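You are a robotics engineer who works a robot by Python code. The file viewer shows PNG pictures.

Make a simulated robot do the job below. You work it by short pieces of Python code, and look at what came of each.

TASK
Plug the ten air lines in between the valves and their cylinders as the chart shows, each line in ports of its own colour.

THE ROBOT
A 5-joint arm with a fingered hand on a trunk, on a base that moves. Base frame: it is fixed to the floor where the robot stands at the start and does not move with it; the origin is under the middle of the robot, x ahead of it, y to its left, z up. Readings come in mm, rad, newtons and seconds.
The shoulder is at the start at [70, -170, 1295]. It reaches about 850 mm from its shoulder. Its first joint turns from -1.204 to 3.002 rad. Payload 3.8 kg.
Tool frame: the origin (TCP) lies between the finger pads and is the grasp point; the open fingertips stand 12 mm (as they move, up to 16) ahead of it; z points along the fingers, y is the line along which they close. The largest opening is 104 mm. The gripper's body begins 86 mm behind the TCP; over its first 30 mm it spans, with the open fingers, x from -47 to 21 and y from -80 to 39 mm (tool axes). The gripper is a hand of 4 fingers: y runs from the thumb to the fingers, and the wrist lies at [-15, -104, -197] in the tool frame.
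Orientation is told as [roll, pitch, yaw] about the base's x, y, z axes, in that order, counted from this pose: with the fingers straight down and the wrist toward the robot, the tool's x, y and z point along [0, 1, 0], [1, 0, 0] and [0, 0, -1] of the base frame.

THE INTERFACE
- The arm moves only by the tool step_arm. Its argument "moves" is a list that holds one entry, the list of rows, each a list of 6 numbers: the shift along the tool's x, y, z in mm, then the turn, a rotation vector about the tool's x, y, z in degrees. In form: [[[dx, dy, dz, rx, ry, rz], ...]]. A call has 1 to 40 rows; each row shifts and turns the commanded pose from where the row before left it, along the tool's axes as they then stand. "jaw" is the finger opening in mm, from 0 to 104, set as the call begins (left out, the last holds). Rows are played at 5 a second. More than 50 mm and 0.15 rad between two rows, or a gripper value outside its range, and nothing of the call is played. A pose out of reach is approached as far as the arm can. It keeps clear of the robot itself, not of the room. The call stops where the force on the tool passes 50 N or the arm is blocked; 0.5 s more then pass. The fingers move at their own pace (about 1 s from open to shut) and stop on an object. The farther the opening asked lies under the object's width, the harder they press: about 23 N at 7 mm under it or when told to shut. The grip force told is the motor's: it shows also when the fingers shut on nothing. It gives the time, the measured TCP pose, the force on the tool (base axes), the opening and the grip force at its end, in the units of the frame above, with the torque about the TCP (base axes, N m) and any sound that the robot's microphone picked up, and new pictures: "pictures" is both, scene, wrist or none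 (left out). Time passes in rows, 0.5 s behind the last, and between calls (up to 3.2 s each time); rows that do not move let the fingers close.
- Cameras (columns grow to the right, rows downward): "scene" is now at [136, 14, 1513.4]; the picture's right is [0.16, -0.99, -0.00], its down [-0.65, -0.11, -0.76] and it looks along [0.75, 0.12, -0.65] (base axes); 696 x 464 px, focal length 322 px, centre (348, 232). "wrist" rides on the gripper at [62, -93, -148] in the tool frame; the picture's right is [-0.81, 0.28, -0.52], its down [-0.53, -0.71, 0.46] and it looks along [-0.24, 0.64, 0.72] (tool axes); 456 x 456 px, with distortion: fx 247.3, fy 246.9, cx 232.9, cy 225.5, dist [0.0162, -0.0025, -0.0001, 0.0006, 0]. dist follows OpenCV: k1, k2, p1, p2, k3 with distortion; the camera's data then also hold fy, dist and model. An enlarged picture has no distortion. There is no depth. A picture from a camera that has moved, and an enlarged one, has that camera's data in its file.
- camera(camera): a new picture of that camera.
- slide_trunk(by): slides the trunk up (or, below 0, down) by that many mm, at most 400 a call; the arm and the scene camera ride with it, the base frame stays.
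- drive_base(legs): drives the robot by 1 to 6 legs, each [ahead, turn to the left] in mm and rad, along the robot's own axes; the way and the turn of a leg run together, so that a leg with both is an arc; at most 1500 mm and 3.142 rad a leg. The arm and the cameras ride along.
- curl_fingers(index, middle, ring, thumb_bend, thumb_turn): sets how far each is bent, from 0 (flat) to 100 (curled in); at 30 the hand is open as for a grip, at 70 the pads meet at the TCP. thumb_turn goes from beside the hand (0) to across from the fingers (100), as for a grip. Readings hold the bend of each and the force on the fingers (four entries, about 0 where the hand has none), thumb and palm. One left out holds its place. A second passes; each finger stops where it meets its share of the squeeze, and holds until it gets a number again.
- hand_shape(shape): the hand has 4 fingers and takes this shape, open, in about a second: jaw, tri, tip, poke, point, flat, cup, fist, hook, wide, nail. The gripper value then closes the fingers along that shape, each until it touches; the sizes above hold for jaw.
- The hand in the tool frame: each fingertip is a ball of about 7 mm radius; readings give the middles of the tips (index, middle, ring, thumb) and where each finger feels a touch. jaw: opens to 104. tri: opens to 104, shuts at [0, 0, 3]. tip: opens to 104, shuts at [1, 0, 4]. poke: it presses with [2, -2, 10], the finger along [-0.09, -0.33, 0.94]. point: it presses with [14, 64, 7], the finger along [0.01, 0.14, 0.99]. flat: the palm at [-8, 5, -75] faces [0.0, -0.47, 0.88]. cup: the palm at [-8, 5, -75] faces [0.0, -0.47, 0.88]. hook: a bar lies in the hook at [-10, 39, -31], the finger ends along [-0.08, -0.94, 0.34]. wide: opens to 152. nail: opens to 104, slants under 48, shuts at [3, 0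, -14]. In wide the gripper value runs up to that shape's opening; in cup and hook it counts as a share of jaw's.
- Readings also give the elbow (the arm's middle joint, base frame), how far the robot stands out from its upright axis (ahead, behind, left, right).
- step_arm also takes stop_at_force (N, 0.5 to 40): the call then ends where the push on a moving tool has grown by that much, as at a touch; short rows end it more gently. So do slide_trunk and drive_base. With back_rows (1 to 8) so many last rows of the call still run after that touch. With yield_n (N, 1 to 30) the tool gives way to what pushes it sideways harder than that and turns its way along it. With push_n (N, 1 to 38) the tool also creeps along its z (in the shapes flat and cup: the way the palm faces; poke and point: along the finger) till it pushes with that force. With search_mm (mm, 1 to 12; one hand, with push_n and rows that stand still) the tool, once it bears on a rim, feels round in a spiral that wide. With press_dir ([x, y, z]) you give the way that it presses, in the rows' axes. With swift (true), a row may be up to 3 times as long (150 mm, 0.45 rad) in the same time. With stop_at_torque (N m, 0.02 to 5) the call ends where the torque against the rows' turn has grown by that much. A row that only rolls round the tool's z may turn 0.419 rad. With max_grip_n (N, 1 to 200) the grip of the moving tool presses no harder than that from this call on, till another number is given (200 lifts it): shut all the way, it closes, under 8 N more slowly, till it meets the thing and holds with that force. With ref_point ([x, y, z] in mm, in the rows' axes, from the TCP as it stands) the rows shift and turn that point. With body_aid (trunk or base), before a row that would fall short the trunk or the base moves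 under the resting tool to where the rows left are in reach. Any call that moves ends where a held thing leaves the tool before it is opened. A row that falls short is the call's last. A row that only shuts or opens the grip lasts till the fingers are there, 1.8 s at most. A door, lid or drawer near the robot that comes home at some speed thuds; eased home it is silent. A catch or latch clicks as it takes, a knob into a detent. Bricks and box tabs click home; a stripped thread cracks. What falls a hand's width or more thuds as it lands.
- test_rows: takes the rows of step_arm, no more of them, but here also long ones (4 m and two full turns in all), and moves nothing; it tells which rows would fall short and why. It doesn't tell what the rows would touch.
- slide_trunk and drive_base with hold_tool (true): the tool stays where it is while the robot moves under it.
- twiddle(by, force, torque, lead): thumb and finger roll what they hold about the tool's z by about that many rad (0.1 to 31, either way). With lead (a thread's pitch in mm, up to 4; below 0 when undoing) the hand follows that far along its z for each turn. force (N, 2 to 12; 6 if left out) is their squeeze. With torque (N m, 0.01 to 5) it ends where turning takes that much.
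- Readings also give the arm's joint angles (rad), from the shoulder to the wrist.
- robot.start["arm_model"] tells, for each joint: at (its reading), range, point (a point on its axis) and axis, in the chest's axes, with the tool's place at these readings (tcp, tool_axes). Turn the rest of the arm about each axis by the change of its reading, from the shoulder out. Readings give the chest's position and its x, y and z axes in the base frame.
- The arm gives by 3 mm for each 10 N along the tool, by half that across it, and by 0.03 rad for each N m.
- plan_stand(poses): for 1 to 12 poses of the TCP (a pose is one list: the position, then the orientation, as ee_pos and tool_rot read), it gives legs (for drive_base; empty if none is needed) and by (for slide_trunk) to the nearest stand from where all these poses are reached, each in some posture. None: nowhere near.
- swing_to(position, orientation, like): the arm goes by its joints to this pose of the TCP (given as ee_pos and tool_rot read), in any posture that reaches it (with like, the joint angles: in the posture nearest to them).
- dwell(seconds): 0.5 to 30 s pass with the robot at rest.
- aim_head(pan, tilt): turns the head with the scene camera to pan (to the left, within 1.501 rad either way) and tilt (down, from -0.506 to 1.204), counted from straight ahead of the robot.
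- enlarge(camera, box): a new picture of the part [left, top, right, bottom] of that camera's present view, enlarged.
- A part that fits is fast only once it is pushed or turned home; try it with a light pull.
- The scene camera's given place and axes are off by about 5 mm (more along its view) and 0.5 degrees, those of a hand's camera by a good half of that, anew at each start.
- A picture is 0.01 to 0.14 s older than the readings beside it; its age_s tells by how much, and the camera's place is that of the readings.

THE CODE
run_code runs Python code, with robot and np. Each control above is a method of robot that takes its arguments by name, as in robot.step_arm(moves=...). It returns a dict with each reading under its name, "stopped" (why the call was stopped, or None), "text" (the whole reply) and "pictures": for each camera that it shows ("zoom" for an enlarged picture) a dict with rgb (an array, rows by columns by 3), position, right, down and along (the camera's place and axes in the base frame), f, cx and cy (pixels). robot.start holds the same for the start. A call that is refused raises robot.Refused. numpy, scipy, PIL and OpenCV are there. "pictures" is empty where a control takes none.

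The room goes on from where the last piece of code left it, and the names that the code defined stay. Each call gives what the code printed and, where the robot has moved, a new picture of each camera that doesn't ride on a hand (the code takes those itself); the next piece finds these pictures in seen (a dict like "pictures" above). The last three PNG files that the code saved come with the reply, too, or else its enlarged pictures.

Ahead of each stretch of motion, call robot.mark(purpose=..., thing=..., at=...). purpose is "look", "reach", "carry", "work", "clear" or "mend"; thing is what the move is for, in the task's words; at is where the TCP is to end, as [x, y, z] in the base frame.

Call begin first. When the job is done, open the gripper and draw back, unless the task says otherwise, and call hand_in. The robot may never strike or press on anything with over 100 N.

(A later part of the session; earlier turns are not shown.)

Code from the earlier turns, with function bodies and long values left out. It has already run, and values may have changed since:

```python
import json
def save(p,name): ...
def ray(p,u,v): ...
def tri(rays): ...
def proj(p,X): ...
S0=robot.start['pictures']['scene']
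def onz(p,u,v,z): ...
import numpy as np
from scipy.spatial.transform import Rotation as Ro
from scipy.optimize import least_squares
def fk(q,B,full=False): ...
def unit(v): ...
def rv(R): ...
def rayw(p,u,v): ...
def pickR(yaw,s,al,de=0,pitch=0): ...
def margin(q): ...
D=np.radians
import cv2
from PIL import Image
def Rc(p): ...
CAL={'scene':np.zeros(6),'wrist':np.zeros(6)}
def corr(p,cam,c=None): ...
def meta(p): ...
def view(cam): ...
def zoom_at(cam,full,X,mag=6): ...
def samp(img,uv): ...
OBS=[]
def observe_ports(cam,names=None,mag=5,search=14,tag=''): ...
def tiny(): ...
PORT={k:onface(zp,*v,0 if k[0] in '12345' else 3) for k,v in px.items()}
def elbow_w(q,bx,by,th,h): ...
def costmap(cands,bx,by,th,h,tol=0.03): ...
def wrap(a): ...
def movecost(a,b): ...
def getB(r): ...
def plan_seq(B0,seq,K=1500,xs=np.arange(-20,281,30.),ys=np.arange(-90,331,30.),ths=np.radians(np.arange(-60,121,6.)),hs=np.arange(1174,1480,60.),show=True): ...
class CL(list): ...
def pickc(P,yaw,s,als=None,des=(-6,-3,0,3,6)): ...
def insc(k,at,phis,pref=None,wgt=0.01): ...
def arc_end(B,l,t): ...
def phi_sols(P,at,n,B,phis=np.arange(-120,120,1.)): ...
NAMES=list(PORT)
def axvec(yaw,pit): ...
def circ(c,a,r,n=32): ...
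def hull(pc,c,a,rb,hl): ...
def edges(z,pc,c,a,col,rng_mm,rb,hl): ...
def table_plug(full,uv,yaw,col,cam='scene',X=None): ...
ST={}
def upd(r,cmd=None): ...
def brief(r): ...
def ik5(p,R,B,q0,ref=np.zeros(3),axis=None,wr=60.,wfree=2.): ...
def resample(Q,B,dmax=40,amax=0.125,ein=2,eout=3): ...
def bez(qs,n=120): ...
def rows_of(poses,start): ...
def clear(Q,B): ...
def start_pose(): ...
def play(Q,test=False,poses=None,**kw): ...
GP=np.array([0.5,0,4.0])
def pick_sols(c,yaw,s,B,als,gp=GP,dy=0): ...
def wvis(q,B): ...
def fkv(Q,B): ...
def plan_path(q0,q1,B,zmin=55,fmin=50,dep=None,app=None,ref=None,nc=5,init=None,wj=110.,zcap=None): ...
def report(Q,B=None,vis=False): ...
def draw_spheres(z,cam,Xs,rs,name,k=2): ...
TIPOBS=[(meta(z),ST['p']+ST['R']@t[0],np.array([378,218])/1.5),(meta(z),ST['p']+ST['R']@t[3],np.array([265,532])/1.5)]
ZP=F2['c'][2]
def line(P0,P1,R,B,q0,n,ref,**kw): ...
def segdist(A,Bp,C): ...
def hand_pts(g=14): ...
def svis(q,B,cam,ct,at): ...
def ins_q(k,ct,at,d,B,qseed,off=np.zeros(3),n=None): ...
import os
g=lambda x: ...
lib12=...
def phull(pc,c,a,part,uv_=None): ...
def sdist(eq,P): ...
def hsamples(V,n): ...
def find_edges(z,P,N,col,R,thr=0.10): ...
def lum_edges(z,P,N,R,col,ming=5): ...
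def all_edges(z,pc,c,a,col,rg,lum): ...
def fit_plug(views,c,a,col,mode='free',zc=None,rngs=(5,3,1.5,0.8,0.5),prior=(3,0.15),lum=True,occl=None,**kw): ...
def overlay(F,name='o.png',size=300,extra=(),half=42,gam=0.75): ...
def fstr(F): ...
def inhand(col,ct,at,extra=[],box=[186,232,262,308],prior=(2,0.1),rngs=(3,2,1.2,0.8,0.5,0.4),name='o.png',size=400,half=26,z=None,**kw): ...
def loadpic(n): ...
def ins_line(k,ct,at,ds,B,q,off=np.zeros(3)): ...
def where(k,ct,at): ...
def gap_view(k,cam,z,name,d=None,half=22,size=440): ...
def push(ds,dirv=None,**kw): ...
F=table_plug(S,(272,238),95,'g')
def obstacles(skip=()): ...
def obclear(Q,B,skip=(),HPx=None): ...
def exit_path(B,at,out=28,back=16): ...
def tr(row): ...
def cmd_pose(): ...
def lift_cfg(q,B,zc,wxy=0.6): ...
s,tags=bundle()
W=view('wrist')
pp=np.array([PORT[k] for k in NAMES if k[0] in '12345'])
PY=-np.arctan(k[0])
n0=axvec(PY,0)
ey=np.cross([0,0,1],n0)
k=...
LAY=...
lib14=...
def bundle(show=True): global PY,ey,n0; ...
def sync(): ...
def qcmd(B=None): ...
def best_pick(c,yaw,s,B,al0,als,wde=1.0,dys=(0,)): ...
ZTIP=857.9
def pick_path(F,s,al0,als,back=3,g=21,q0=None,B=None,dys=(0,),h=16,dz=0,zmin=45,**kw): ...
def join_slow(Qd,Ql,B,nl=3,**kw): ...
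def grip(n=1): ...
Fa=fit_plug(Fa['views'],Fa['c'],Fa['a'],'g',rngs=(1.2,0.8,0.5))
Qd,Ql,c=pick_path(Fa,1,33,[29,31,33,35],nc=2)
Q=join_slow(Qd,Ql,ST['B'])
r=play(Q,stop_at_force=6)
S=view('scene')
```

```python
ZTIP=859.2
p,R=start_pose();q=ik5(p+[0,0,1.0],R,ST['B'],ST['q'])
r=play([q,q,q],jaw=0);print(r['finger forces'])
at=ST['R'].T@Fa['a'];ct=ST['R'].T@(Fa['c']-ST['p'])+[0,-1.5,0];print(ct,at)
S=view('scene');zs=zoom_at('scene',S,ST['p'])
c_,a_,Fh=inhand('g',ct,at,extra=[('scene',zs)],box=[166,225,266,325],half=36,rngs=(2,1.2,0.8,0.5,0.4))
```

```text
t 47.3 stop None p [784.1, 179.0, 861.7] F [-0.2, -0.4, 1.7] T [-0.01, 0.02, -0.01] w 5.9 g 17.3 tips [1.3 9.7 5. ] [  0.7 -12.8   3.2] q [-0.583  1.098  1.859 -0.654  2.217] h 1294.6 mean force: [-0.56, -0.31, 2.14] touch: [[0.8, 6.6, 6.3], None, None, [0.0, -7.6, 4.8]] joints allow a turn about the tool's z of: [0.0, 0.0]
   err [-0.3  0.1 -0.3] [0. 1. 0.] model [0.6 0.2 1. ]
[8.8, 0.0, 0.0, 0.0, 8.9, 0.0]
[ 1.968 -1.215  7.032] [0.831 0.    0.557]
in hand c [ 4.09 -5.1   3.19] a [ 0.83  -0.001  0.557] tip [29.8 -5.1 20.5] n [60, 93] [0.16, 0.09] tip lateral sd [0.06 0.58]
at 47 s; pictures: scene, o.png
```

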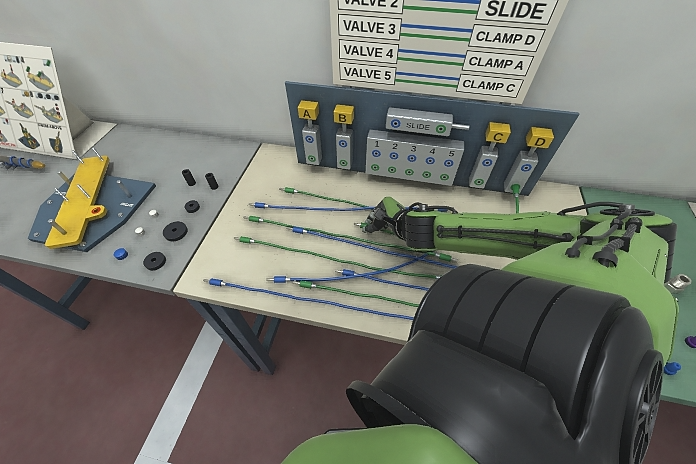

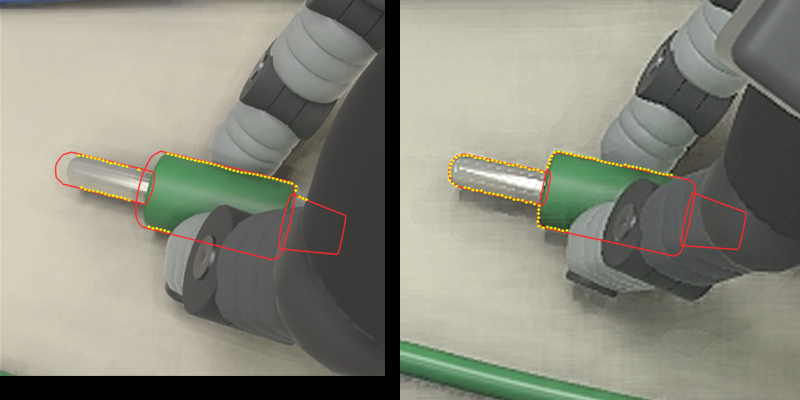

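```python
lib15='''
def fit_plug(views,c,a,col,mode='free',zc=None,rngs=(5,3,1.5,0.8,0.5),prior=(3,0.15),lum=True,occl=None,pinch=None,slack=0.7,**kw):
    c0=np.array(c,float);a0=unit(a);u=unit(np.cross([0.001,0,1],a0));v=np.cross(a0,u);nv=len(views);x=np.zeros(5+2*(nv-1));pc0=[corr(z,cam) for cam,z in views]
    un=lambda x:(c0+x[:3],unit(a0+u*x[3]+v*x[4]))
    def cams(x):
        o=[pc0[0]]
        for i in range(1,nv):
            p=dict(pc0[i]);p['position']=p['position']+p['right']*x[3+2*i]+p['down']*x[4+2*i];o.append(p)
        return o
    for rg in rngs:
        cc,aa=un(x);E=[all_edges(z,pc,cc,aa,col,rg,lum and rg<0.9) for (cam,z),pc in zip(views,cams(x))]
        if occl is not None:
            for Ei,pc in zip(E,cams(x)):
                for k in Ei:
                    if len(Ei[k]): Ei[k]=Ei[k][occl(pc,Ei[k],cc,aa,k)]
        def f(x,raw=False):
            cc,aa=un(x);rs=[]
            for Ei,pc in zip(E,cams(x)):
                sc=pc['f']/((cc-pc['position'])@pc['along'])
                rs.append(np.concatenate([np.zeros(0)]+[sdist(phull(pc,cc,aa,k,(u,v))[1],e)/sc for k,e in Ei.items() if len(e)]))
            if raw: return rs
            d=np.concatenate(rs);s=rg*0.25;d=np.sign(d)*np.sqrt(np.log1p((d/s)**2))*s/0.25
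            pr=[x[:3]/prior[0],x[3:5]/prior[1],x[5:]/slack]
            if mode=='table': pr.append([(cc[2]-zc)*kw.get('wz',30),aa[2]*kw.get('wp',300)])
            if pinch is not None:
                w=cc-pinch;pr.append((w-aa*(w@aa))/0.6)
            return np.concatenate([d]+pr)
        def jac(x):
            f0=f(x);h=np.r_[.02,.02,.02,.001,.001,[.02]*(len(x)-5)];return np.stack([(f(x+h[i]*np.eye(len(x))[i])-f0)/h[i] for i in range(len(x))],1)
        s=least_squares(f,x,jac=jac,x_scale=np.r_[1,1,1,.05,.05,[1]*(len(x)-5)],max_nfev=20);x=s.x
    cc,aa=un(x);rs=f(x,True);C=np.linalg.inv(s.jac.T@s.jac)[:5,:5];J=np.c_[np.eye(3),31*u,31*v]
    return dict(c=cc,a=aa,E=E,pcs=cams(x),off=x[5:].round(1),n=[int((np.abs(r)<0.3).sum()) for r in rs],rms=[float(np.round(np.median(np.abs(r)),2)) if len(r) else None for r in rs],views=views,sd=np.sqrt(np.diag(C)),Ctip=J@C@J.T,yaw=np.degrees(np.arctan2(aa[1],aa[0])),pit=np.degrees(np.arcsin(aa[2])))
PM=np.array([1.0,-2.2,4.0])
def hand_occl(pc,uv,c,a,part):
    p,R=ST['p'],ST['R'];HPc,HRc=HPC;X=p+HPc@R.T-pc['position']
    d=pc['along']+np.outer((uv[:,0]-pc['cx'])/pc['f'],pc['right'])+np.outer((uv[:,1]-pc['cy'])/pc['f'],pc['down']);d/=np.linalg.norm(d,axis=1)[:,None]
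    w=c-pc['position'];da=d@a;L=(d@w-da*(w@a))/(1-da**2+1e-6)
    t=d@X.T;dist=np.sqrt(np.clip((X*X).sum(1)[None]-t*t,0,None))
    return ~((dist<HRc[None]*0.85)&(t<L[:,None]-3)&(t>45)).any(1)
HPC=hand_pts(12)
def inhand(col,ct,at,extra=[],box=None,prior=(2.5,0.12),rngs=(2.5,1.5,1.0,0.8,0.5,0.4),name='o.png',size=340,half=34,z=None,**kw):
    box=box or ([166,228,262,324] if at[0]>0 else [188,236,264,312])
    z=z or robot.enlarge(camera='wrist',box=box)['pictures']['zoom'];p,R=ST['p'],ST['R']
    kw.setdefault('pinch',p+R@PM);kw.setdefault('occl',lambda pc,uv,c,a,k:np.ones(len(uv),bool) if k!='pin' else hand_occl(pc,uv,c,a,k))
    F=fit_plug([('wrist',z)]+extra,p+R@ct,R@at,col,rngs=rngs,prior=prior,**kw)
    c=R.T@(F['c']-p);a=R.T@F['a'];overlay(F,name,size,half=half);Pn=np.eye(3)-np.outer(F['a'],F['a'])
    print('in hand c',c.round(2),'a',a.round(3),'tip',(c+31*a).round(1),'n',F['n'],F['rms'],'off',F['off'],'tip sd',np.sqrt(np.linalg.eigvalsh(Pn@F['Ctip']@Pn)[1:]).round(2));return c,a,F
'''
exec(lib15)
exec(lib12[lib12.index('def overlay'):lib12.index('def fstr')].replace("for (cam,z),Ei in zip(F['views'],F['E']):","for (cam,z),Ei,pc in zip(F['views'],F['E'],F['pcs']):").replace("pc=corr(z,cam);c,a","c,a"))
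zw=Fh['views'][0][1]
c1_,a1_,F1=inhand('g',ct,at,z=zw,name='o1.png')
c_,a_,Fh=inhand('g',c1_,a1_,z=zw,extra=[('scene',zs)],name='o2.png')
B=ST['B']
print([(float(ph),q.round(2).tolist()) for ph,q in phi_sols(PORT['3g']-48*n0,a_,n0,B)])
```

```text
in hand c [ 1.72 -3.1   6.08] a [0.817 0.012 0.576] tip [27.1 -2.7 24. ] n [107] [0.05] off [] tip sd [0.07 0.53]
in hand c [ 1.69 -3.01  6.19] a [0.82  0.006 0.572] tip [27.1 -2.8 23.9] n [107, 103] [0.06, 0.08] off [0.6 1. ] tip sd [0.06 0.52]
[(6.0, [0.15, 0.79, 1.5, -1.83, 2.64])]
at 47 s; pictures: o1.png, o2.png
```

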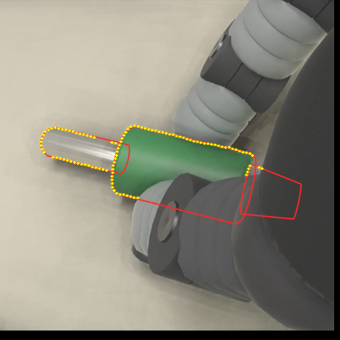

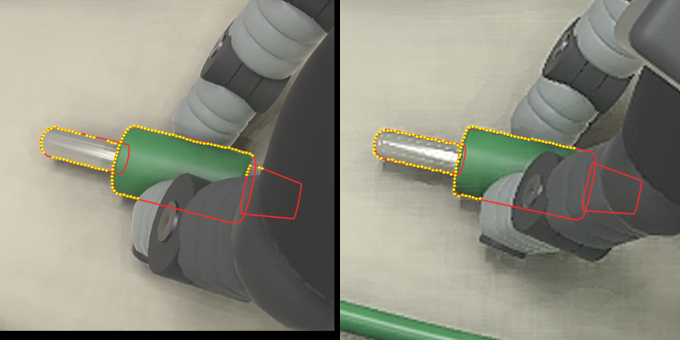

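```python
def carry_path(k,ct,at,B,phi=None,q0=None,d=47,dep=[0,0,22],zmin=35,**kw):
    sols=phi_sols(PORT[k]-d*n0,at,n0,B);q0=qcmd() if q0 is None else q0
    ph,q=min(sols,key=lambda s:abs(s[0]-phi) if phi is not None else np.abs(s[1]-q0).max())
    qi=ins_q(k,ct,at,d,B,q);print('phi',ph,'q',qi.round(2))
    return plan_path(q0,qi,B,zmin=zmin,dep=dep,app=-18*n0,ref=ct,**kw)
ct,at=c_,a_
Qd=carry_path('3g',ct,at,B,6);Q=resample(Qd,B,amax=0.13);report(Q);t=play(Q,test=True);print(t)
if t.startswith('every'):
    robot.mark(purpose='carry',thing='green air line to valve 3',at=fk(Q[-1],B)[0].round().tolist())
    r=play(Q);print(r['finger forces'])
    c1_,a1_,F1=inhand('g',ct,at,name='o1.png');print(where('3g',c1_,a1_))
    print(observe_ports('wrist',tag='w7',mag=3))
    save(view('wrist'),'w.png')
```

```text
phi 6.0 q [ 0.14  0.79  1.52 -1.85  2.63]
0 [786. 178. 872.] [-0.61  1.15  1.89 -0.68  2.28] 11.0 113.0 314.0 
1 [795. 176. 883.] [-0.6   1.18  1.92 -0.79  2.34] 22.0 107.0 321.0 
2 [806. 171. 886.] [-0.55  1.12  1.93 -0.93  2.33] 25.0 99.0 303.0 
3 [816. 165. 891.] [-0.5   1.08  1.94 -1.04  2.37] 30.0 92.0 290.0 
4 [827. 159. 897.] [-0.45  1.05  1.94 -1.15  2.41] 35.0 86.0 280.0 
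5 [837. 152. 899.] [-0.39  1.01  1.92 -1.25  2.44] 38.0 81.0 266.0 
6 [845. 145. 899.] [-0.33  0.96  1.9  -1.35  2.46] 38.0 77.0 252.0 
7 [853. 138. 900.] [-0.27  0.93  1.87 -1.44  2.49] 39.0 74.0 240.0 
8 [861. 131. 902.] [-0.2   0.89  1.83 -1.54  2.52] 41.0 70.0 230.0 
9 [869. 124. 903.] [-0.13  0.86  1.79 -1.62  2.54] 42.0 66.0 222.0 
10 [877. 117. 905.] [-0.06  0.84  1.73 -1.71  2.57] 44.0 62.0 216.0 
11 [882. 110. 907.] [ 0.01  0.82  1.67 -1.79  2.6 ] 46.0 59.0 212.0 
12 [886. 106. 909.] [ 0.06  0.8   1.62 -1.84  2.63] 48.0 56.0 211.0 
13 [892. 103. 911.] [ 0.11  0.79  1.56 -1.87  2.64] 49.0 51.0 211.0 
14 [901. 103. 911.] [ 0.14  0.79  1.52 -1.85  2.63] 49.0 42.0 213.0 
every row is in reach

t 50.8 stop None p [899.4, 102.2, 910.4] F [0.3, -0.5, -0.6] T [-0.01, -0.01, 0.0] w 7.2 g 10.3 tips [ 1.  10.3  3.9] [  1.2 -12.    3.7] q [ 0.145  0.792  1.515 -1.855  2.63 ] h 1294.6 touch: [[0.2, 6.1, 5.1], None, None, [0.3, -6.8, 5.5]] joints allow a turn about the tool's z of: [0.0, 0.0]
   err [-2.1 -1.  -0.9] [ 1. -1. -3.] model [2.  1.  0.1]
[9.2, 0.0, 0.0, 0.0, 9.4, 0.1]
in hand c [ 0.61 -4.82  5.48] a [ 0.874 -0.046  0.484] tip [27.7 -6.2 20.5] n [77] [0.09] off [] tip sd [0.1  0.76]
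depth of centre 50.4 tip off (left,up) 2.1 2.6 dir (left,up) 2.3 6.2
['1g', '2g', '2b', '3b', '3g', '4g', '4b', '5b', '5g', 'Cg', 'Cb', 'Db']
at 51 s; pictures: scene, o1.png, w.png
```

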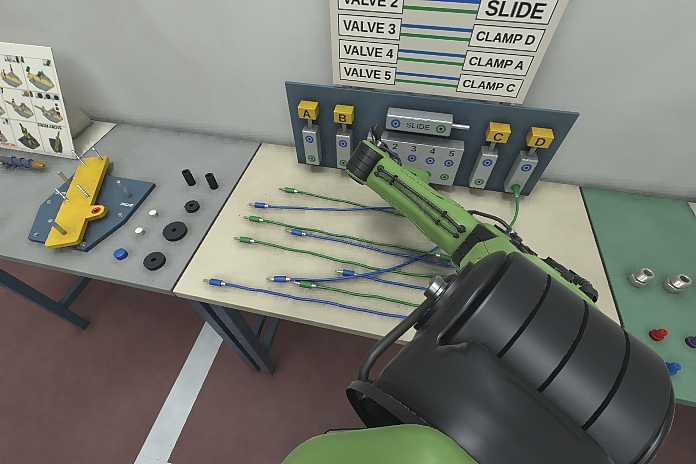

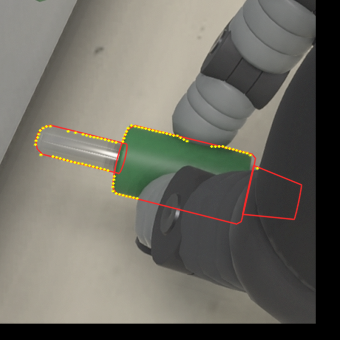

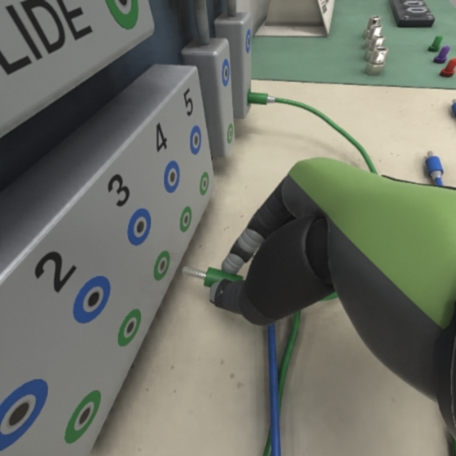

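```python
s,tags=bundle();print(dict(zip(tags,s.x[16:].reshape(-1,6)*[1,1,1,1e3,1e3,1e3]))[('w7','wrist')])
z=robot.enlarge(camera='wrist',box=[146,228,262,324])['pictures']['zoom']
t=np.array(r['fingertips']);p,R=ST['p'],ST['R']
draw_spheres(z,'wrist',[p+R@t[0],p+R@t[3],p+R@np.array(r['touch'][0]),p+R@np.array(r['touch'][3]),PORT['3g'],p+R@c1_],[7,7,0.7,0.7,1,1],'o2.png',1.7)
c2_,a2_,F2=inhand('g',c1_,a1_,name='o1.png',pinch=None,prior=(10,0.2),size=600,rngs=(1,0.8,0.5,0.4,0.3))
```

```text
rms 0.019 n 103 3g [952.63 109.85 907.42] [0.36 0.27 0.4 ] yaw 3.53 [('scene', [-0.5, -1.2, 6.4], [3.1, -5.7, 4.1]), ('wrist', [0.3, -1.2, 8.9], [-1.4, 1.3, -0.9])]
[-0.227 -0.439 -0.109 -0.425 -0.416  0.069]
in hand c [ 0.89 -3.67  7.92] a [ 0.905 -0.045  0.423] tip [28.9 -5.1 21. ] n [82] [0.07] off [] tip sd [0.11 0.85]
at 51 s; pictures: o2.png, o1.png
```

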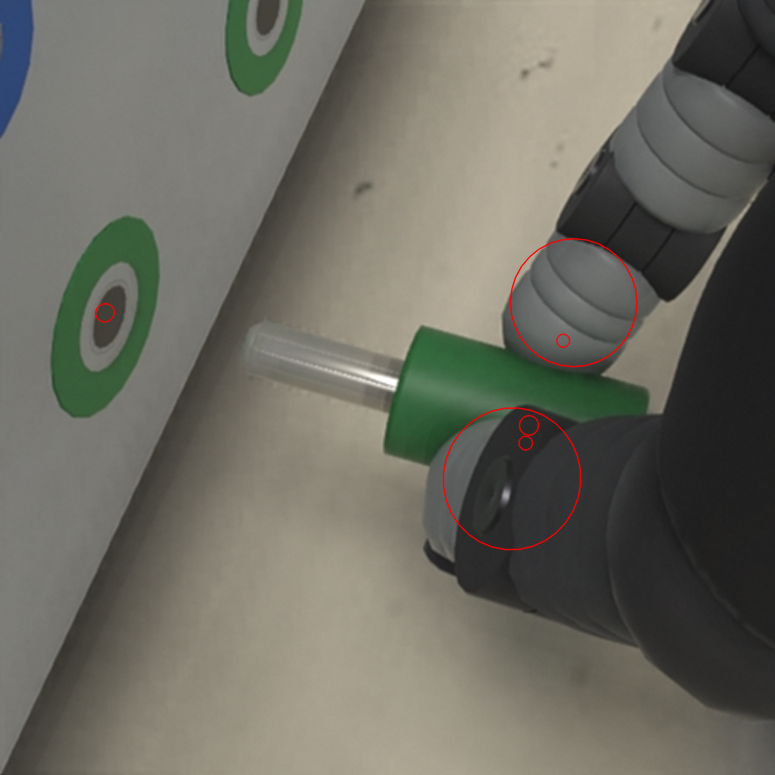

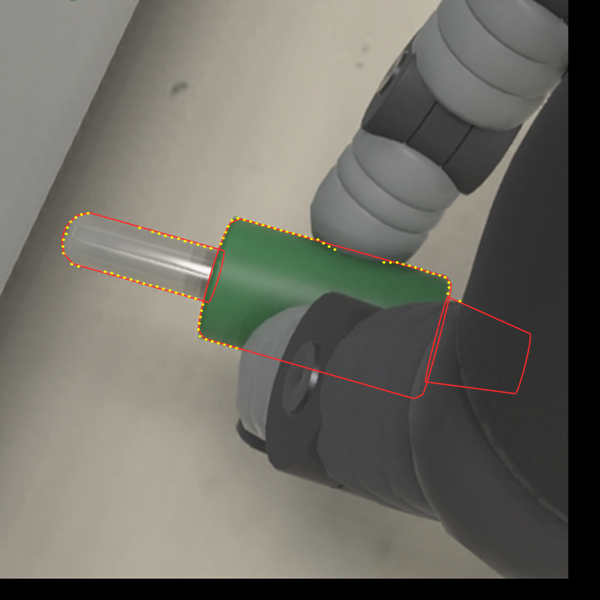

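```python
def port_off(k,tag):
    o=[x for x in OBS if x['tag']==tag and x['cam']=='wrist']
    if not o: return np.zeros(3)
    w=[];v=[]
    for x in o:
        org,d=ray(corr(x['p'],'wrist'),*x['uv']);X=PORT[x['name']];v.append(org+d*((X-org)@d)-X);w.append(1/(np.linalg.norm(X-PORT[k])+25)**2)
    return np.average(v,0,w)
ct=(c1_+c2_)/2;at=unit(a1_+a2_);off=port_off('3g','w7');print(off)
B=ST['B'];Bins=B.copy()
Q=ins_line('3g',ct,at,[43,38,35,32.5,30,27.5,25,23],B,ST['q'],off+ey*0.4+[0,0,0.5]);print(Q[0],Q[-1])
robot.mark(purpose='work',thing='green air line into valve 3 green port',at=fk(Q[-1],B)[0].round().tolist())
r=play(Q,stop_at_force=7);print(r['finger forces'],where('3g',ct,at))
c_,a_,Fh=inhand('g',ct,at,name='o1.png',size=450);print(where('3g',c_,a_))
```

```text
[-0.373  0.129 -0.282]
[ 0.276  0.77   1.379 -1.934  2.489] [ 0.329  0.776  1.287 -1.87   2.462]
Traceback (most recent call last):
  File "code62", line 13, in <module>
    r=play(Q,stop_at_force=7);print(r['finger forces'],where('3g',ct,at))
Refused: row 1 steps farther than a row can; nothing moved
at 51 s; pictures: scene
```

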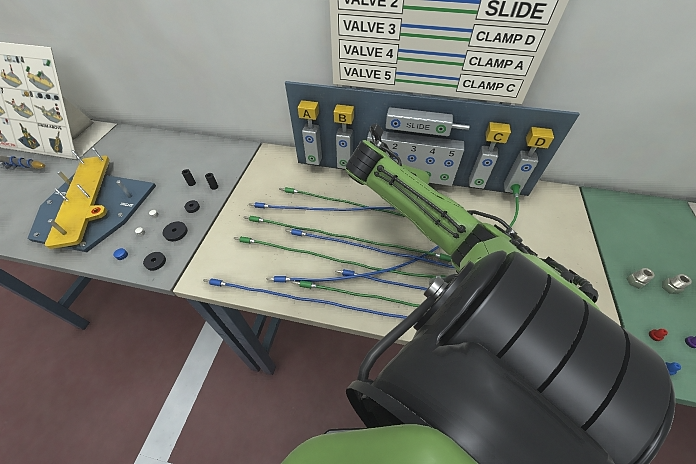

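```python
def subdiv(Q,B=None,amax=0.11):
    B=ST['B'] if B is None else B;out=[];qp=qcmd(B)
    for q in Q:
        (p0,R0),(p1,R1)=fk(qp,B),fk(q,B);n=int(np.ceil(max(np.linalg.norm(p1-p0)/42,np.linalg.norm(rv(R0.T@R1))/amax,1e-6)))
        out+=[qp+(q-qp)*t for t in np.linspace(0,1,n+1)[1:]];qp=q
    return np.array(out)
r=play(subdiv(Q),stop_at_force=7);print(r['finger forces'],where('3g',ct,at))
c_,a_,Fh=inhand('g',ct,at,name='o1.png',size=450);print(where('3g',c_,a_))
```

```text
t 53.5 stop None p [923.6, 103.4, 912.7] F [-4.2, 0.3, 0.1] T [-0.01, -0.01, 0.04] w 7.2 g 20.5 tips [ 1.  10.3  3.9] [ -0.6 -11.3   3.7] q [ 0.333  0.777  1.279 -1.869  2.452] h 1294.3 touch: [[0.6, 6.3, 5.6], None, None, [-0.3, -6.8, 5.9]] joints allow a turn about the tool's z of: [0.0, 0.0]
   err [-2.1 -1.  -0.4] [-3.  3.  1.] model [0.  0.6 0. ]
[12.4, 0.0, 0.0, 0.0, 13.4, 0.0] depth of centre 25.5 tip off (left,up) -0.3 -0.3 dir (left,up) 0.1 -0.2
in hand c [ 0.34 -5.72  5.76] a [ 0.918 -0.101  0.383] tip [28.8 -8.9 17.6] n [55] [0.11] off [] tip sd [0.13 1.58]
depth of centre 26.2 tip off (left,up) 2.9 2.9 dir (left,up) 3.1 4.3
at 54 s; pictures: scene, o1.png
```

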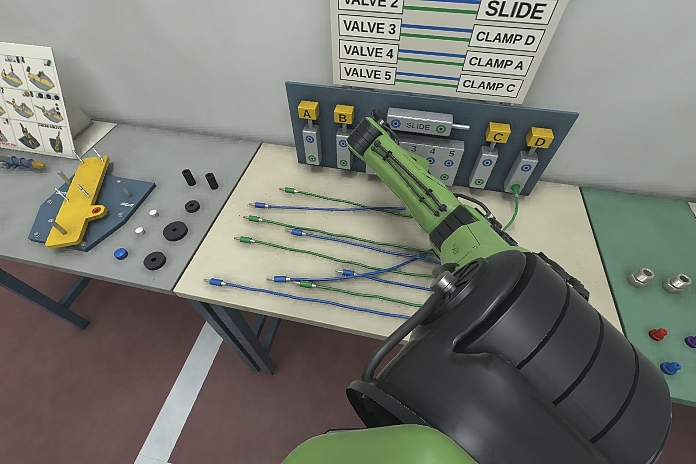

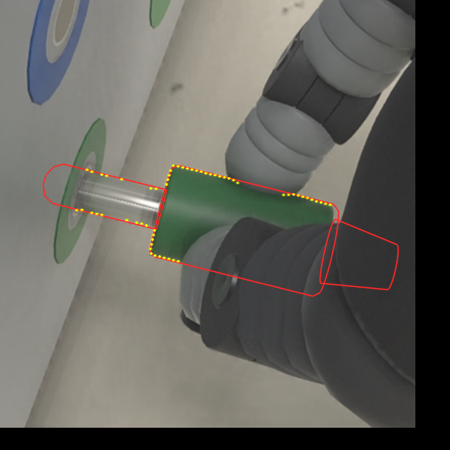

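```python
def playB(Q,B,**kw): return play(None,poses=[fk(q,B) for q in Q],**kw)
off3=off+ey*0.4+[0,0,0.5]
Q=ins_line('3g',ct,at,[20,17,14,11.5,9,7],Bins,ST['q'],off3)
r=playB(Q,Bins,stop_at_force=20);print(r['finger forces'],where('3g',ct,at))
z=robot.enlarge(camera='wrist',box=[166,228,262,324])['pictures']['zoom']
```

```text
t 54.5 stop stopped in row 3: the held thing left the tool; the commanded pose is now the measured one p [929.0, 102.8, 912.5] F [0.1, -0.7, -0.6] T [0.0, 0.04, 0.01] w 0.1 g 23.3 tips [2.3 4.6 4. ] [-0.8 -6.   3.6] q [ 0.344  0.778  1.262 -1.857  2.449] h 1294.1 joints allow a turn about the tool's z of: [0.0, 0.0] stopped in row 3: the held thing left the tool; the commanded pose is now the measured one
   err [-12.6  -2.5  -0.5] [-18.   2.   1.] model [-1.   0.5  0.5]
[0.1, 0.1, 0.0, 0.1, 0.0, 0.0] depth of centre 20.1 tip off (left,up) -1.2 -0.4 dir (left,up) 0.0 -0.2
at 54 s; pictures: scene, 242_zoom.png
```

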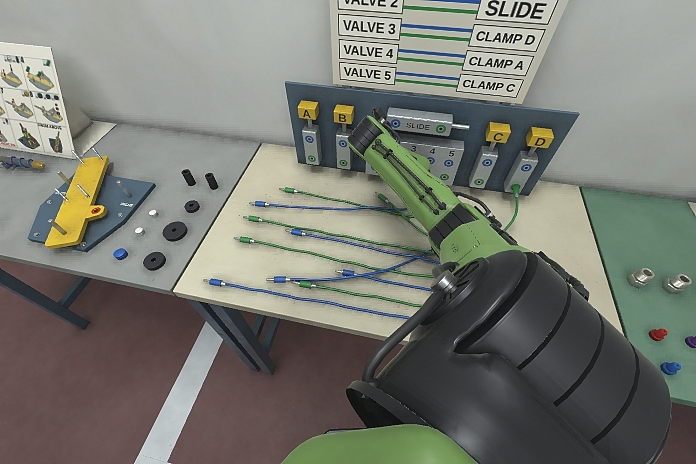

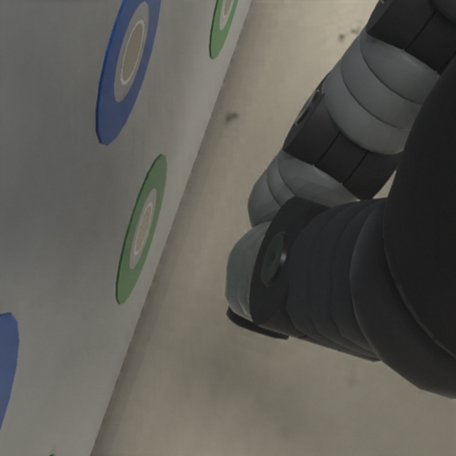

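```python
TIPOBS.clear();bundle()
S=view('scene');X=onz(corr(S,'scene'),385,198,ZP);print(X)
zs=zoom_at('scene',S,X,5);save(zs,'o1.png');save(view('wrist'),'w.png')
```

```text
rms 0.019 n 103 3g [952.75 109.86 907.38] [0.37 0.26 0.39] yaw 3.52 [('scene', [-0.6, -1.3, 6.5], [3.1, -5.6, 4.2]), ('wrist', [0.3, -1.3, 9.0], [-1.5, 1.4, -0.7])]
[890.225 158.062 857.261]
at 54 s; pictures: o1.png, w.png
```

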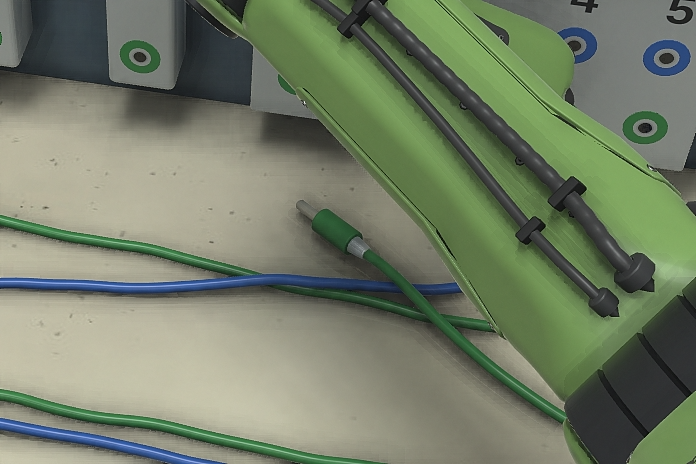

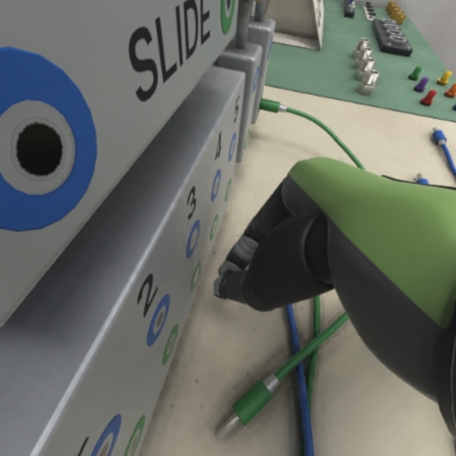

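```python
W=view('wrist');X,e=tri([ray(corr(zs,'scene'),337,231),rayw(corr(W,'wrist'),252,402)]);print(X,e)
F=fit_plug([('wrist',zoom_at('wrist',W,X,3.5)),('scene',zoom_at('scene',S,X))],X,axvec(D(50),0),'g',rngs=(5,3,2,1.2,0.8,0.5),prior=(3,0.3));print(fstr(F),F['off']);overlay(F,'o1.png')
B=ST['B'];GN=np.array([2.5,0,-10.])
for th in (48,54,58,63,68):
    Bq=B.copy();Bq[2]=D(th)
    print(th,[(al,float(de),q.round(1).tolist()) for al,de,q in pick_sols(F['c'],F['yaw'],1,Bq,[15,20,25,30,35],gp=GN) if abs(de)<14])
```

```text
[888.969 164.499 857.512] [0.6058951984641459, 0.6058951984641173]
c [888.8 164.8 859.3] yaw 55.1 pit -4.0 n [156, 157] med [0.05, 0.11] [-0.5 -1.2]
48 [(15, 10.29, [0.4, 0.4, 1.3, -1.4, 1.4]), (20, 9.09, [0.4, 0.5, 1.3, -1.3, 1.5]), (25, 8.36, [0.3, 0.5, 1.4, -1.3, 1.6]), (30, 8.09, [0.3, 0.5, 1.4, -1.2, 1.7]), (35, 8.33, [0.2, 0.5, 1.4, -1.1, 1.7])]
54 [(15, 4.76, [0.3, 0.6, 1.4, -1.4, 1.5]), (20, 4.03, [0.3, 0.6, 1.4, -1.3, 1.6]), (25, 3.81, [0.2, 0.6, 1.5, -1.3, 1.7]), (30, 4.13, [0.1, 0.6, 1.5, -1.2, 1.8]), (35, 5.02, [0.1, 0.6, 1.5, -1.1, 1.9])]
58 [(15, 1.01, [0.2, 0.6, 1.4, -1.4, 1.6]), (20, 0.62, [0.2, 0.7, 1.5, -1.3, 1.7]), (25, 0.79, [0.1, 0.7, 1.5, -1.3, 1.8]), (30, 1.54, [0.0, 0.7, 1.5, -1.2, 1.9]), (35, 2.92, [0.0, 0.7, 1.5, -1.1, 2.0])]
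63 [(15, -3.76, [0.1, 0.7, 1.5, -1.4, 1.8]), (20, -3.69, [0.0, 0.8, 1.5, -1.3, 1.9]), (25, -3.01, [-0.0, 0.8, 1.5, -1.3, 2.0]), (30, -1.67, [-0.1, 0.8, 1.6, -1.2, 2.1]), (35, 0.38, [-0.1, 0.8, 1.6, -1.1, 2.2])]
68 [(15, -8.66, [-0.1, 0.8, 1.5, -1.4, 1.9]), (20, -8.12, [-0.1, 0.9, 1.5, -1.4, 2.0]), (25, -6.9, [-0.2, 0.9, 1.6, -1.3, 2.2]), (30, -4.94, [-0.2, 0.9, 1.6, -1.2, 2.3]), (35, -2.11, [-0.3, 0.9, 1.6, -1.1, 2.4])]
at 54 s; pictures: o1.png
```

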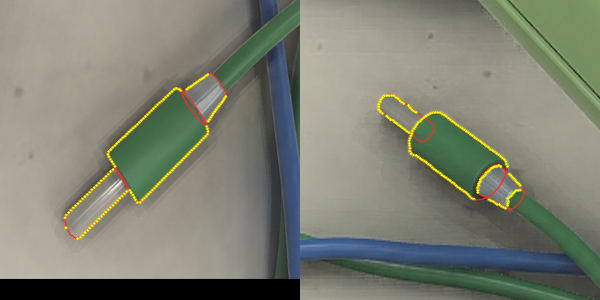

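```python
sync()
al,de,qg=pick_sols(F['c'],F['yaw'],1,B,[30],gp=GN)[0];Rg=pickR(D(F['yaw']),1,D(al),D(de))
qa=ik5(F['c']+[0,0,62]-22*n0,Rg,B,qg,GN);qb=ik5(F['c']+[0,0,24]-3*F['a'],Rg,B,qg,GN)
Qd=plan_path(qcmd(),qa,B,dep=-15*n0,nc=2,zmin=35,fmin=40);Q=resample(Qd,B,amax=0.13);print(clear(Q,B)[:2],play(Q,test=True))
robot.mark(purpose='mend',thing='green air line, dropped plug',at=fk(qg,B)[0].round().tolist())
r=play(Q,jaw=40)
cmd=ST['cmd'];r=robot.hand_shape(shape='nail');upd(r,cmd);print(brief(r),r['bend'],r['fingertips'])
r=play(resample(bez([qa,qb]),B,dmax=14,ein=1,eout=1),jaw=25);print(r['bend'],r['fingertips'])
z=robot.enlarge(camera='wrist',box=[160,205,310,355])['pictures']['zoom']
S=view('scene');zs=zoom_at('scene',S,ST['p'],5)
```

```text
sync: meas-cmd [ 0.6 -0.3 -0.8] [ 0. -2. -1.]
(array([51.277, 50.238, 49.086, 48.538, 48.417, 48.43 , 48.7  , 48.961, 49.128, 49.203]), array([23.846, 29.768, 34.408, 37.564, 40.022, 42.487, 44.458, 46.302, 47.934, 48.9  ])) every row is in reach

t 57.0 stop None p [870.0, 165.5, 910.5] F [0.1, -0.2, -0.2] T [0.02, -0.03, 0.01] w 39.2 g 0.0 tips [ 1.5 26.6  4.4] [  0.7 -28.1   2.8] q [-0.152  0.901  1.808 -1.405  2.159] h 1294.1 joints allow a turn about the tool's z of: [0.0, 0.0]
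   err [ 0.6  0.1 -0.9] [-2.  3. -1.] model [-1.3 -0.1  0.8]
t 57.9 stop None p [870.0, 165.3, 910.3] F [-0.8, -0.5, -0.3] T [0.0, 0.0, 0.04] w 95.2 g 0.0 tips [ 0.7 55.4  4.6] [  0.5 -59.6   1.6] q [-0.15   0.901  1.808 -1.407  2.159] h 1294.1  [32.0, 93.0, 95.0, 33.0, 97.0] [[0.7, 55.4, 4.6], [-9.2, -3.7, -46.8], [-24.8, -6.9, -55.4], [0.5, -59.6, 1.6]]
t 59.4 stop None p [889.9, 165.2, 873.9] F [-0.6, -0.2, 0.1] T [-0.04, 0.01, 0.0] w 29.3 g 2.9 tips [  2.3  20.2 -13.5] [  1.9 -23.2 -14.6] q [-0.106  0.845  1.637 -1.251  2.108] h 1294.1 joints allow a turn about the tool's z of: [0.0, 0.0]
   err [0.7 0.7 0.3] [ 3.  2. -0.] model [-0.4 -0.1  0.2]
[71.0, 93.0, 95.0, 50.0, 100.0] [[2.3, 20.2, -13.5], [-9.2, -3.7, -46.8], [-24.8, -6.9, -55.4], [1.9, -23.2, -14.6]]
at 59 s; pictures: scene, 261_zoom.png, 263_zoom.png
```

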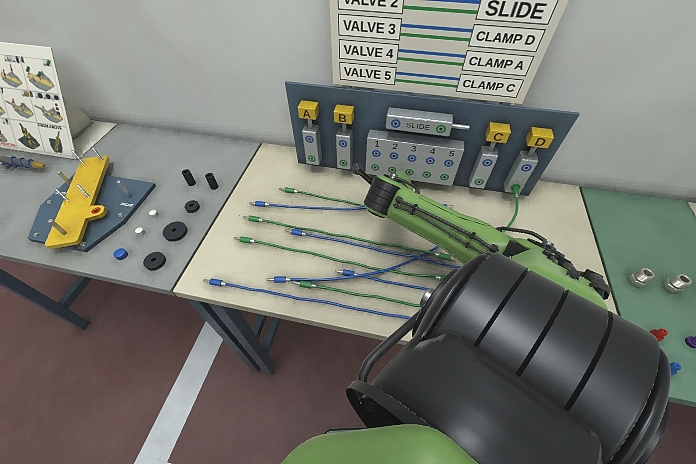

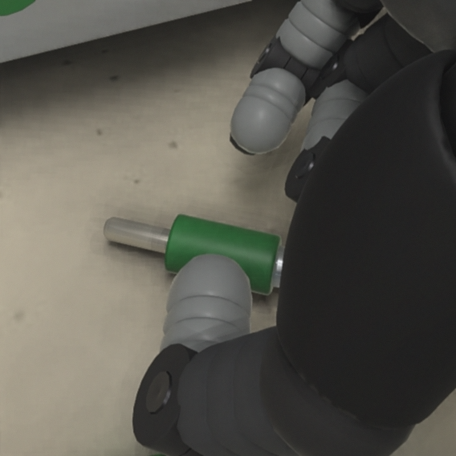

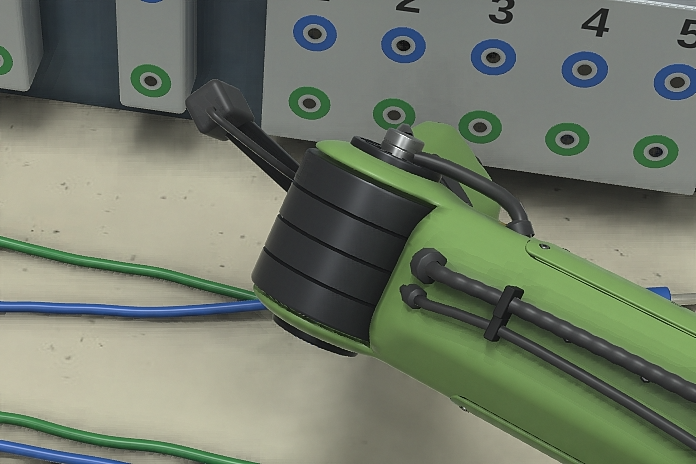

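```python
GN=np.array([2.1,-1.5,-13.5])
F2=fit_plug([('wrist',z)],F['c'],F['a'],'g',rngs=(2,1.2,0.8,0.5),prior=(1,0.05));print(fstr(F2))
c=F['c']-3*F['a'];c[2]=ZP;al,de,qg=pick_sols(c,F['yaw'],1,B,[30],gp=GN)[0];Rg=pickR(D(F['yaw']),1,D(al),D(de));print(de)
Pn=ST['p']+ST['R']@GN;print(Pn)
Q=np.r_[line(Pn,c+[0,0,9],Rg,B,ST['q'],3,GN),line(c+[0,0,9],c+[0,0,-2],Rg,B,qg,6,GN)]
r=play(Q,stop_at_force=3);print('pinch',ST['p']+ST['R']@GN,c,r['finger forces'])
z=robot.enlarge(camera='wrist',box=[170,205,290,325])['pictures']['zoom']
```

```text
c [889.7 165.4 858.4] yaw 55.8 pit -3.3 n [122] med [0.05]
-1.31
[885.157 162.333 886.478]
t 61.3 stop stopped in row 6: the force on the tool changed by as much as was asked; the commanded pose now lies on the row's line, as far along as the tool got p [890.5, 168.2, 851.6] F [1.1, -1.2, 4.4] T [0.04, 0.19, 0.06] w 25.2 g 0.0 tips [  3.5  19.8 -14.4] [  1.7 -20.2 -15.3] q [-0.087  0.803  1.566 -1.185  2.075] h 1294.2 joints allow a turn about the tool's z of: [0.0, 0.0] stopped in row 6: the force on the tool changed by as much as was asked; the commanded pose now lies on the row's line, as far along as the tool got
   err [-0.8  2.7  9. ] [ -1. -10.   1.] model [-0.9 -1.  -1.1]
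pinch [886.121 165.169 864.271] [887.124 162.328 857.261] [0.0, 0.0, 0.0, 0.1, 0.0, 0.0]
at 61 s; pictures: scene, 266_zoom.png
```

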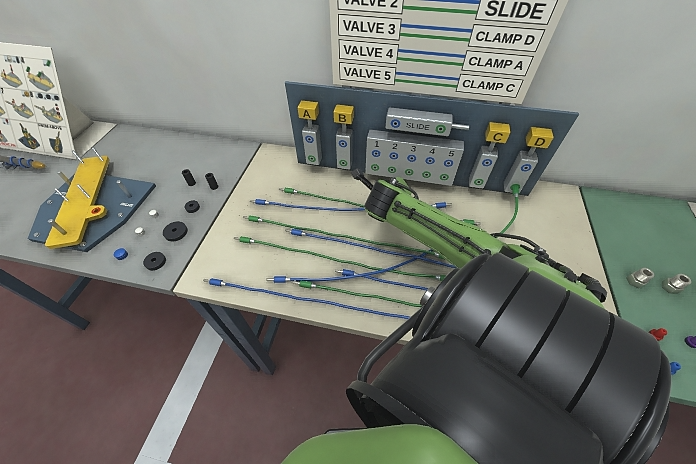

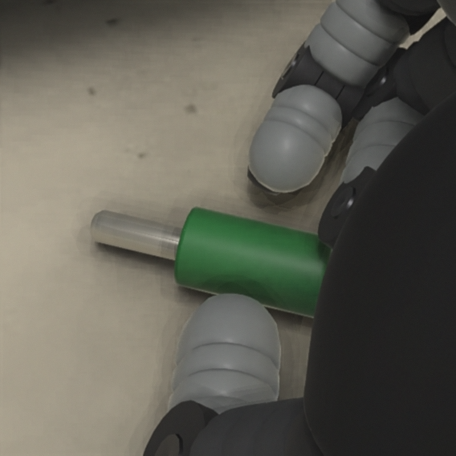

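```python
z=robot.enlarge(camera='wrist',box=[110,200,340,430])['pictures']['zoom'];save(z,'o1.png')
pz=corr(S0,'scene')
print(r['bend'],r['fingertips'])
p,R=ST['p'],ST['R']
for v in ([0,-45,-22],[-28,14,-30],[-11,-5,-28]): print((p+R@np.array(v)).round())
print(onz(corr(F['views'][1][1],'scene'),0,0,853))
Sx=loadpic(sorted([f[:-4] for f in os.listdir('pics') if f.endswith('scene.png')])[-1]);print(meta(Sx))
```

```text
[71.0, 93.0, 95.0, 50.0, 100.0] [[3.5, 19.8, -14.4], [-9.3, -2.8, -46.8], [-25.2, -6.7, -55.3], [1.7, -20.2, -15.3]]
[847. 185. 869.]
[879. 128. 864.]
[872. 152. 870.]
[1003.639  368.203  853.   ]
{'position': array([ 280.1,   82.3, 1496.5]), 'right': array([ 0.274, -0.962, -0.   ]), 'down': array([-0.765, -0.218, -0.606]), 'along': array([ 0.583,  0.167, -0.795]), 'f': 321.9, 'cx': 348.0, 'cy': 232.0, 'age_s': 0.037}
at 62 s; pictures: o1.png
```

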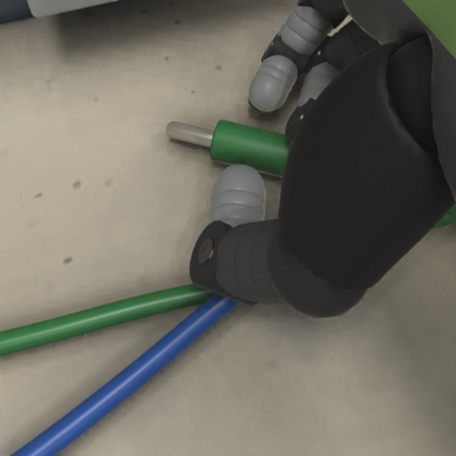

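```python
fs=sorted([f[:-4] for f in os.listdir('pics') if f.endswith('zoom.png')])
L=[]
for f in fs:
    j=json.load(open(f'pics/{f}.json'))
    if j['position'][2]<1200 and j['f']>900: L.append((f[:3],round(j['f']),np.round(j['position']).tolist()))
print(L)
def crop(n,box=(196,240,256,312),k=4.5):
    z=loadpic(f'{n}_zoom');s=z['f']/247.3;U,V=np.meshgrid(np.arange(box[0],box[2],1/k),np.arange(box[1],box[3],1/k))
    im=samp(z['rgb'],np.stack([(U-232.9)*s+z['cx'],(V-225.5)*s+z['cy']],-1));im=(255*(im/255.)**0.7).astype(np.uint8)
    im[::45,:]=[255,0,0];im[:,::45]=[255,0,0];cv2.putText(im,str(n),(3,15),0,0.5,(255,255,0));return im
```

```text
[('031', 993, [314.0, -89.0, 1129.0]), ('032', 995, [314.0, -89.0, 1129.0]), ('039', 992, [477.0, 162.0, 1129.0]), ('040', 990, [477.0, 162.0, 1129.0]), ('041', 990, [477.0, 162.0, 1129.0]), ('042', 991, [477.0, 162.0, 1129.0]), ('043', 992, [477.0, 162.0, 1129.0]), ('044', 993, [477.0, 162.0, 1129.0]), ('045', 993, [477.0, 162.0, 1129.0]), ('046', 993, [477.0, 162.0, 1129.0]), ('047', 994, [477.0, 162.0, 1129.0]), ('048', 995, [477.0, 162.0, 1129.0]), ('049', 995, [477.0, 162.0, 1129.0]), ('050', 995, [477.0, 162.0, 1129.0]), ('056', 998, [477.0, 162.0, 1129.0]), ('058', 993, [477.0, 162.0, 1129.0]), ('060', 990, [477.0, 162.0, 1129.0]), ('062', 992, [477.0, 162.0, 1129.0]), ('064', 997, [477.0, 162.0, 1129.0]), ('066', 993, [477.0, 162.0, 1129.0]), ('068', 990, [477.0, 162.0, 1129.0]), ('070', 989, [477.0, 162.0, 1129.0]), ('097', 941, [677.0, -163.0, 931.0]), ('099', 941, [680.0, -161.0, 914.0]), ('102', 941, [681.0, -163.0, 914.0]), ('104', 1483, [681.0, -163.0, 914.0]), ('107', 1483, [681.0, -163.0, 914.0]), ('111', 1483, [698.0, -142.0, 977.0]), ('122', 1483, [766.0, -125.0, 1007.0]), ('130', 1485, [766.0, -125.0, 1007.0]),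 ('134', 1485, [796.0, -124.0, 1017.0]), ('139', 1485, [802.0, -122.0, 1019.0]), ('141', 1483, [802.0, -122.0, 1019.0]), ('143', 1483, [812.0, -120.0, 1019.0]), ('145', 1311, [812.0, -120.0, 1019.0]), ('147', 1129, [785.0, -124.0, 1018.0]), ('151', 1129, [791.0, -122.0, 1022.0]), ('156', 1129, [793.0, -122.0, 1022.0]), ('161', 1129, [798.0, -121.0, 1023.0]), ('221', 1129, [690.0, 144.0, 1018.0]), ('225', 1176, [861.0, 181.0, 1074.0]), ('234', 973, [861.0, 181.0, 1074.0]), ('235', 1176, [861.0, 181.0, 1074.0]), ('239', 1176, [911.0, 190.0, 1076.0]), ('242', 1176, [917.0, 189.0, 1078.0]), ('266', 940, [798.0, 207.0, 1007.0])]
at 62 s; pictures: none, as the robot has not moved
```

```python
Image.fromarray(np.hstack([crop(n) for n in ('102','111','122','134')])).save('o1.png')
Image.fromarray(np.hstack([crop(n,(186,240,256,312)) for n in ('221','225','239')])).save('o2.png')
```

```text
at 62 s; pictures: o1.png, o2.png
```

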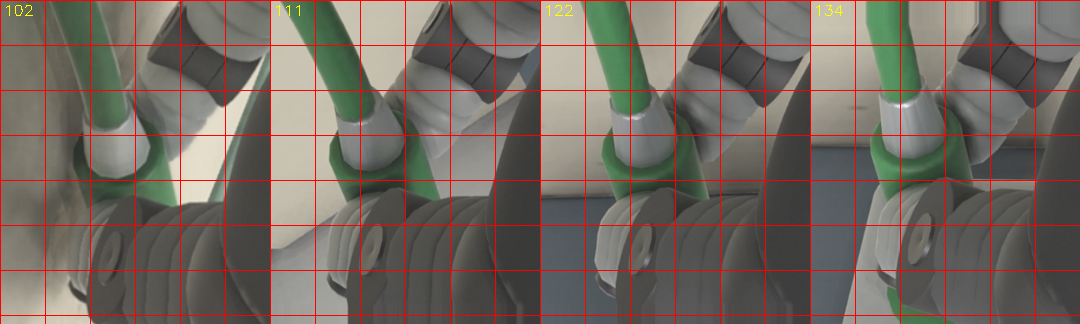

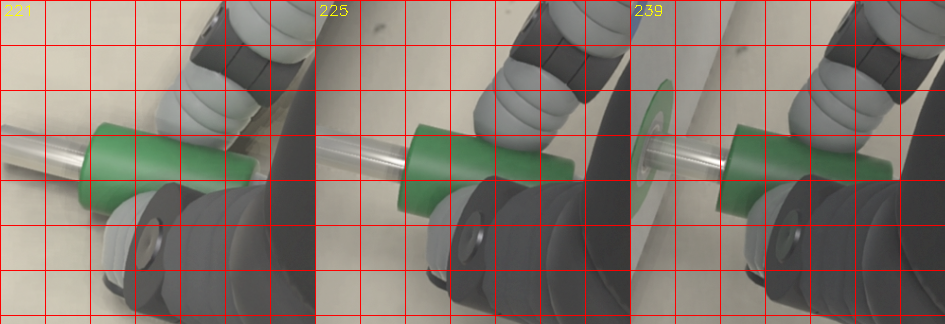

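```python
sync();B=ST['B']
qa=ik5(F['c']+[0,0,36]-16*n0,Rg,B,qg,GP)
Q=resample(bez([qcmd(),ik5(ST['p']+[0,0,18],Rg,B,qg),qa]),B,dmax=22,ein=1,eout=1)
print(clear(Q,B)[:2],((PORT['3g']-(fk(qa,B)[0]+fk(qa,B)[1]@np.array([0,66,0])))@n0))
robot.mark(purpose='mend',thing='green air line, dropped plug',at=fk(qg,B)[0].round().tolist())
r=play(Q)
cmd=ST['cmd'];r=robot.hand_shape(shape='tip');upd(r,cmd);print(brief(r))
W=view('wrist');F2=fit_plug([('wrist',zoom_at('wrist',W,F['c'],3.5))],F['c'],F['a'],'g',rngs=(3,2,1.2,0.8,0.5),prior=([2,2,0.7],0.08));print(fstr(F2));overlay(F2,'o1.png');save(W,'w.png')
for x in pick_sols(F2['c'],F2['yaw'],1,B,[30,34,38,42]): print(x)
```

```text
sync: meas-cmd [-0.9  2.8  0.2] [ 2. -1.  4.]
(array([-1.444, 14.803, 29.551, 36.354]), array([25.341, 31.681, 41.198, 46.77 ])) 27.49243536066703
t 62.8 stop None p [870.2, 160.1, 898.6] F [-0.1, -0.7, 0.2] T [0.0, 0.0, 0.01] w 25.7 g 0.0 tips [  3.5  19.8 -14.4] [  1.8 -21.1 -15.3] q [-0.173  0.897  1.78  -1.353  2.173] h 1294.2 joints allow a turn about the tool's z of: [0.0, 0.0]
   err [-1.  -1.9  0.2] [ 1. -1.  2.] model [ 0.8  0.9 -0.1]
t 63.7 stop None p [870.5, 160.6, 898.1] F [0.3, 0.0, 0.0] T [0.0, -0.04, 0.01] w 91.0 g 0.0 tips [-0.2 58.2  1.4] [  1.3 -55.9   2.3] q [-0.171  0.895  1.777 -1.351  2.171] h 1293.7 
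c [885.4 166.4 858.2] yaw 55.9 pit -3.2 n [161] med [0.06]
(30, np.float64(-2.69), array([-0.121,  0.837,  1.624, -1.213,  2.099]))
(34, np.float64(-1.1), array([-0.167,  0.854,  1.635, -1.143,  2.187]))
(38, np.float64(1.04), array([-0.215,  0.886,  1.638, -1.059,  2.302]))
(42, np.float64(3.78), array([-0.254,  0.9  ,  1.637, -0.983,  2.396]))
at 64 s; pictures: scene, o1.png, w.png
```

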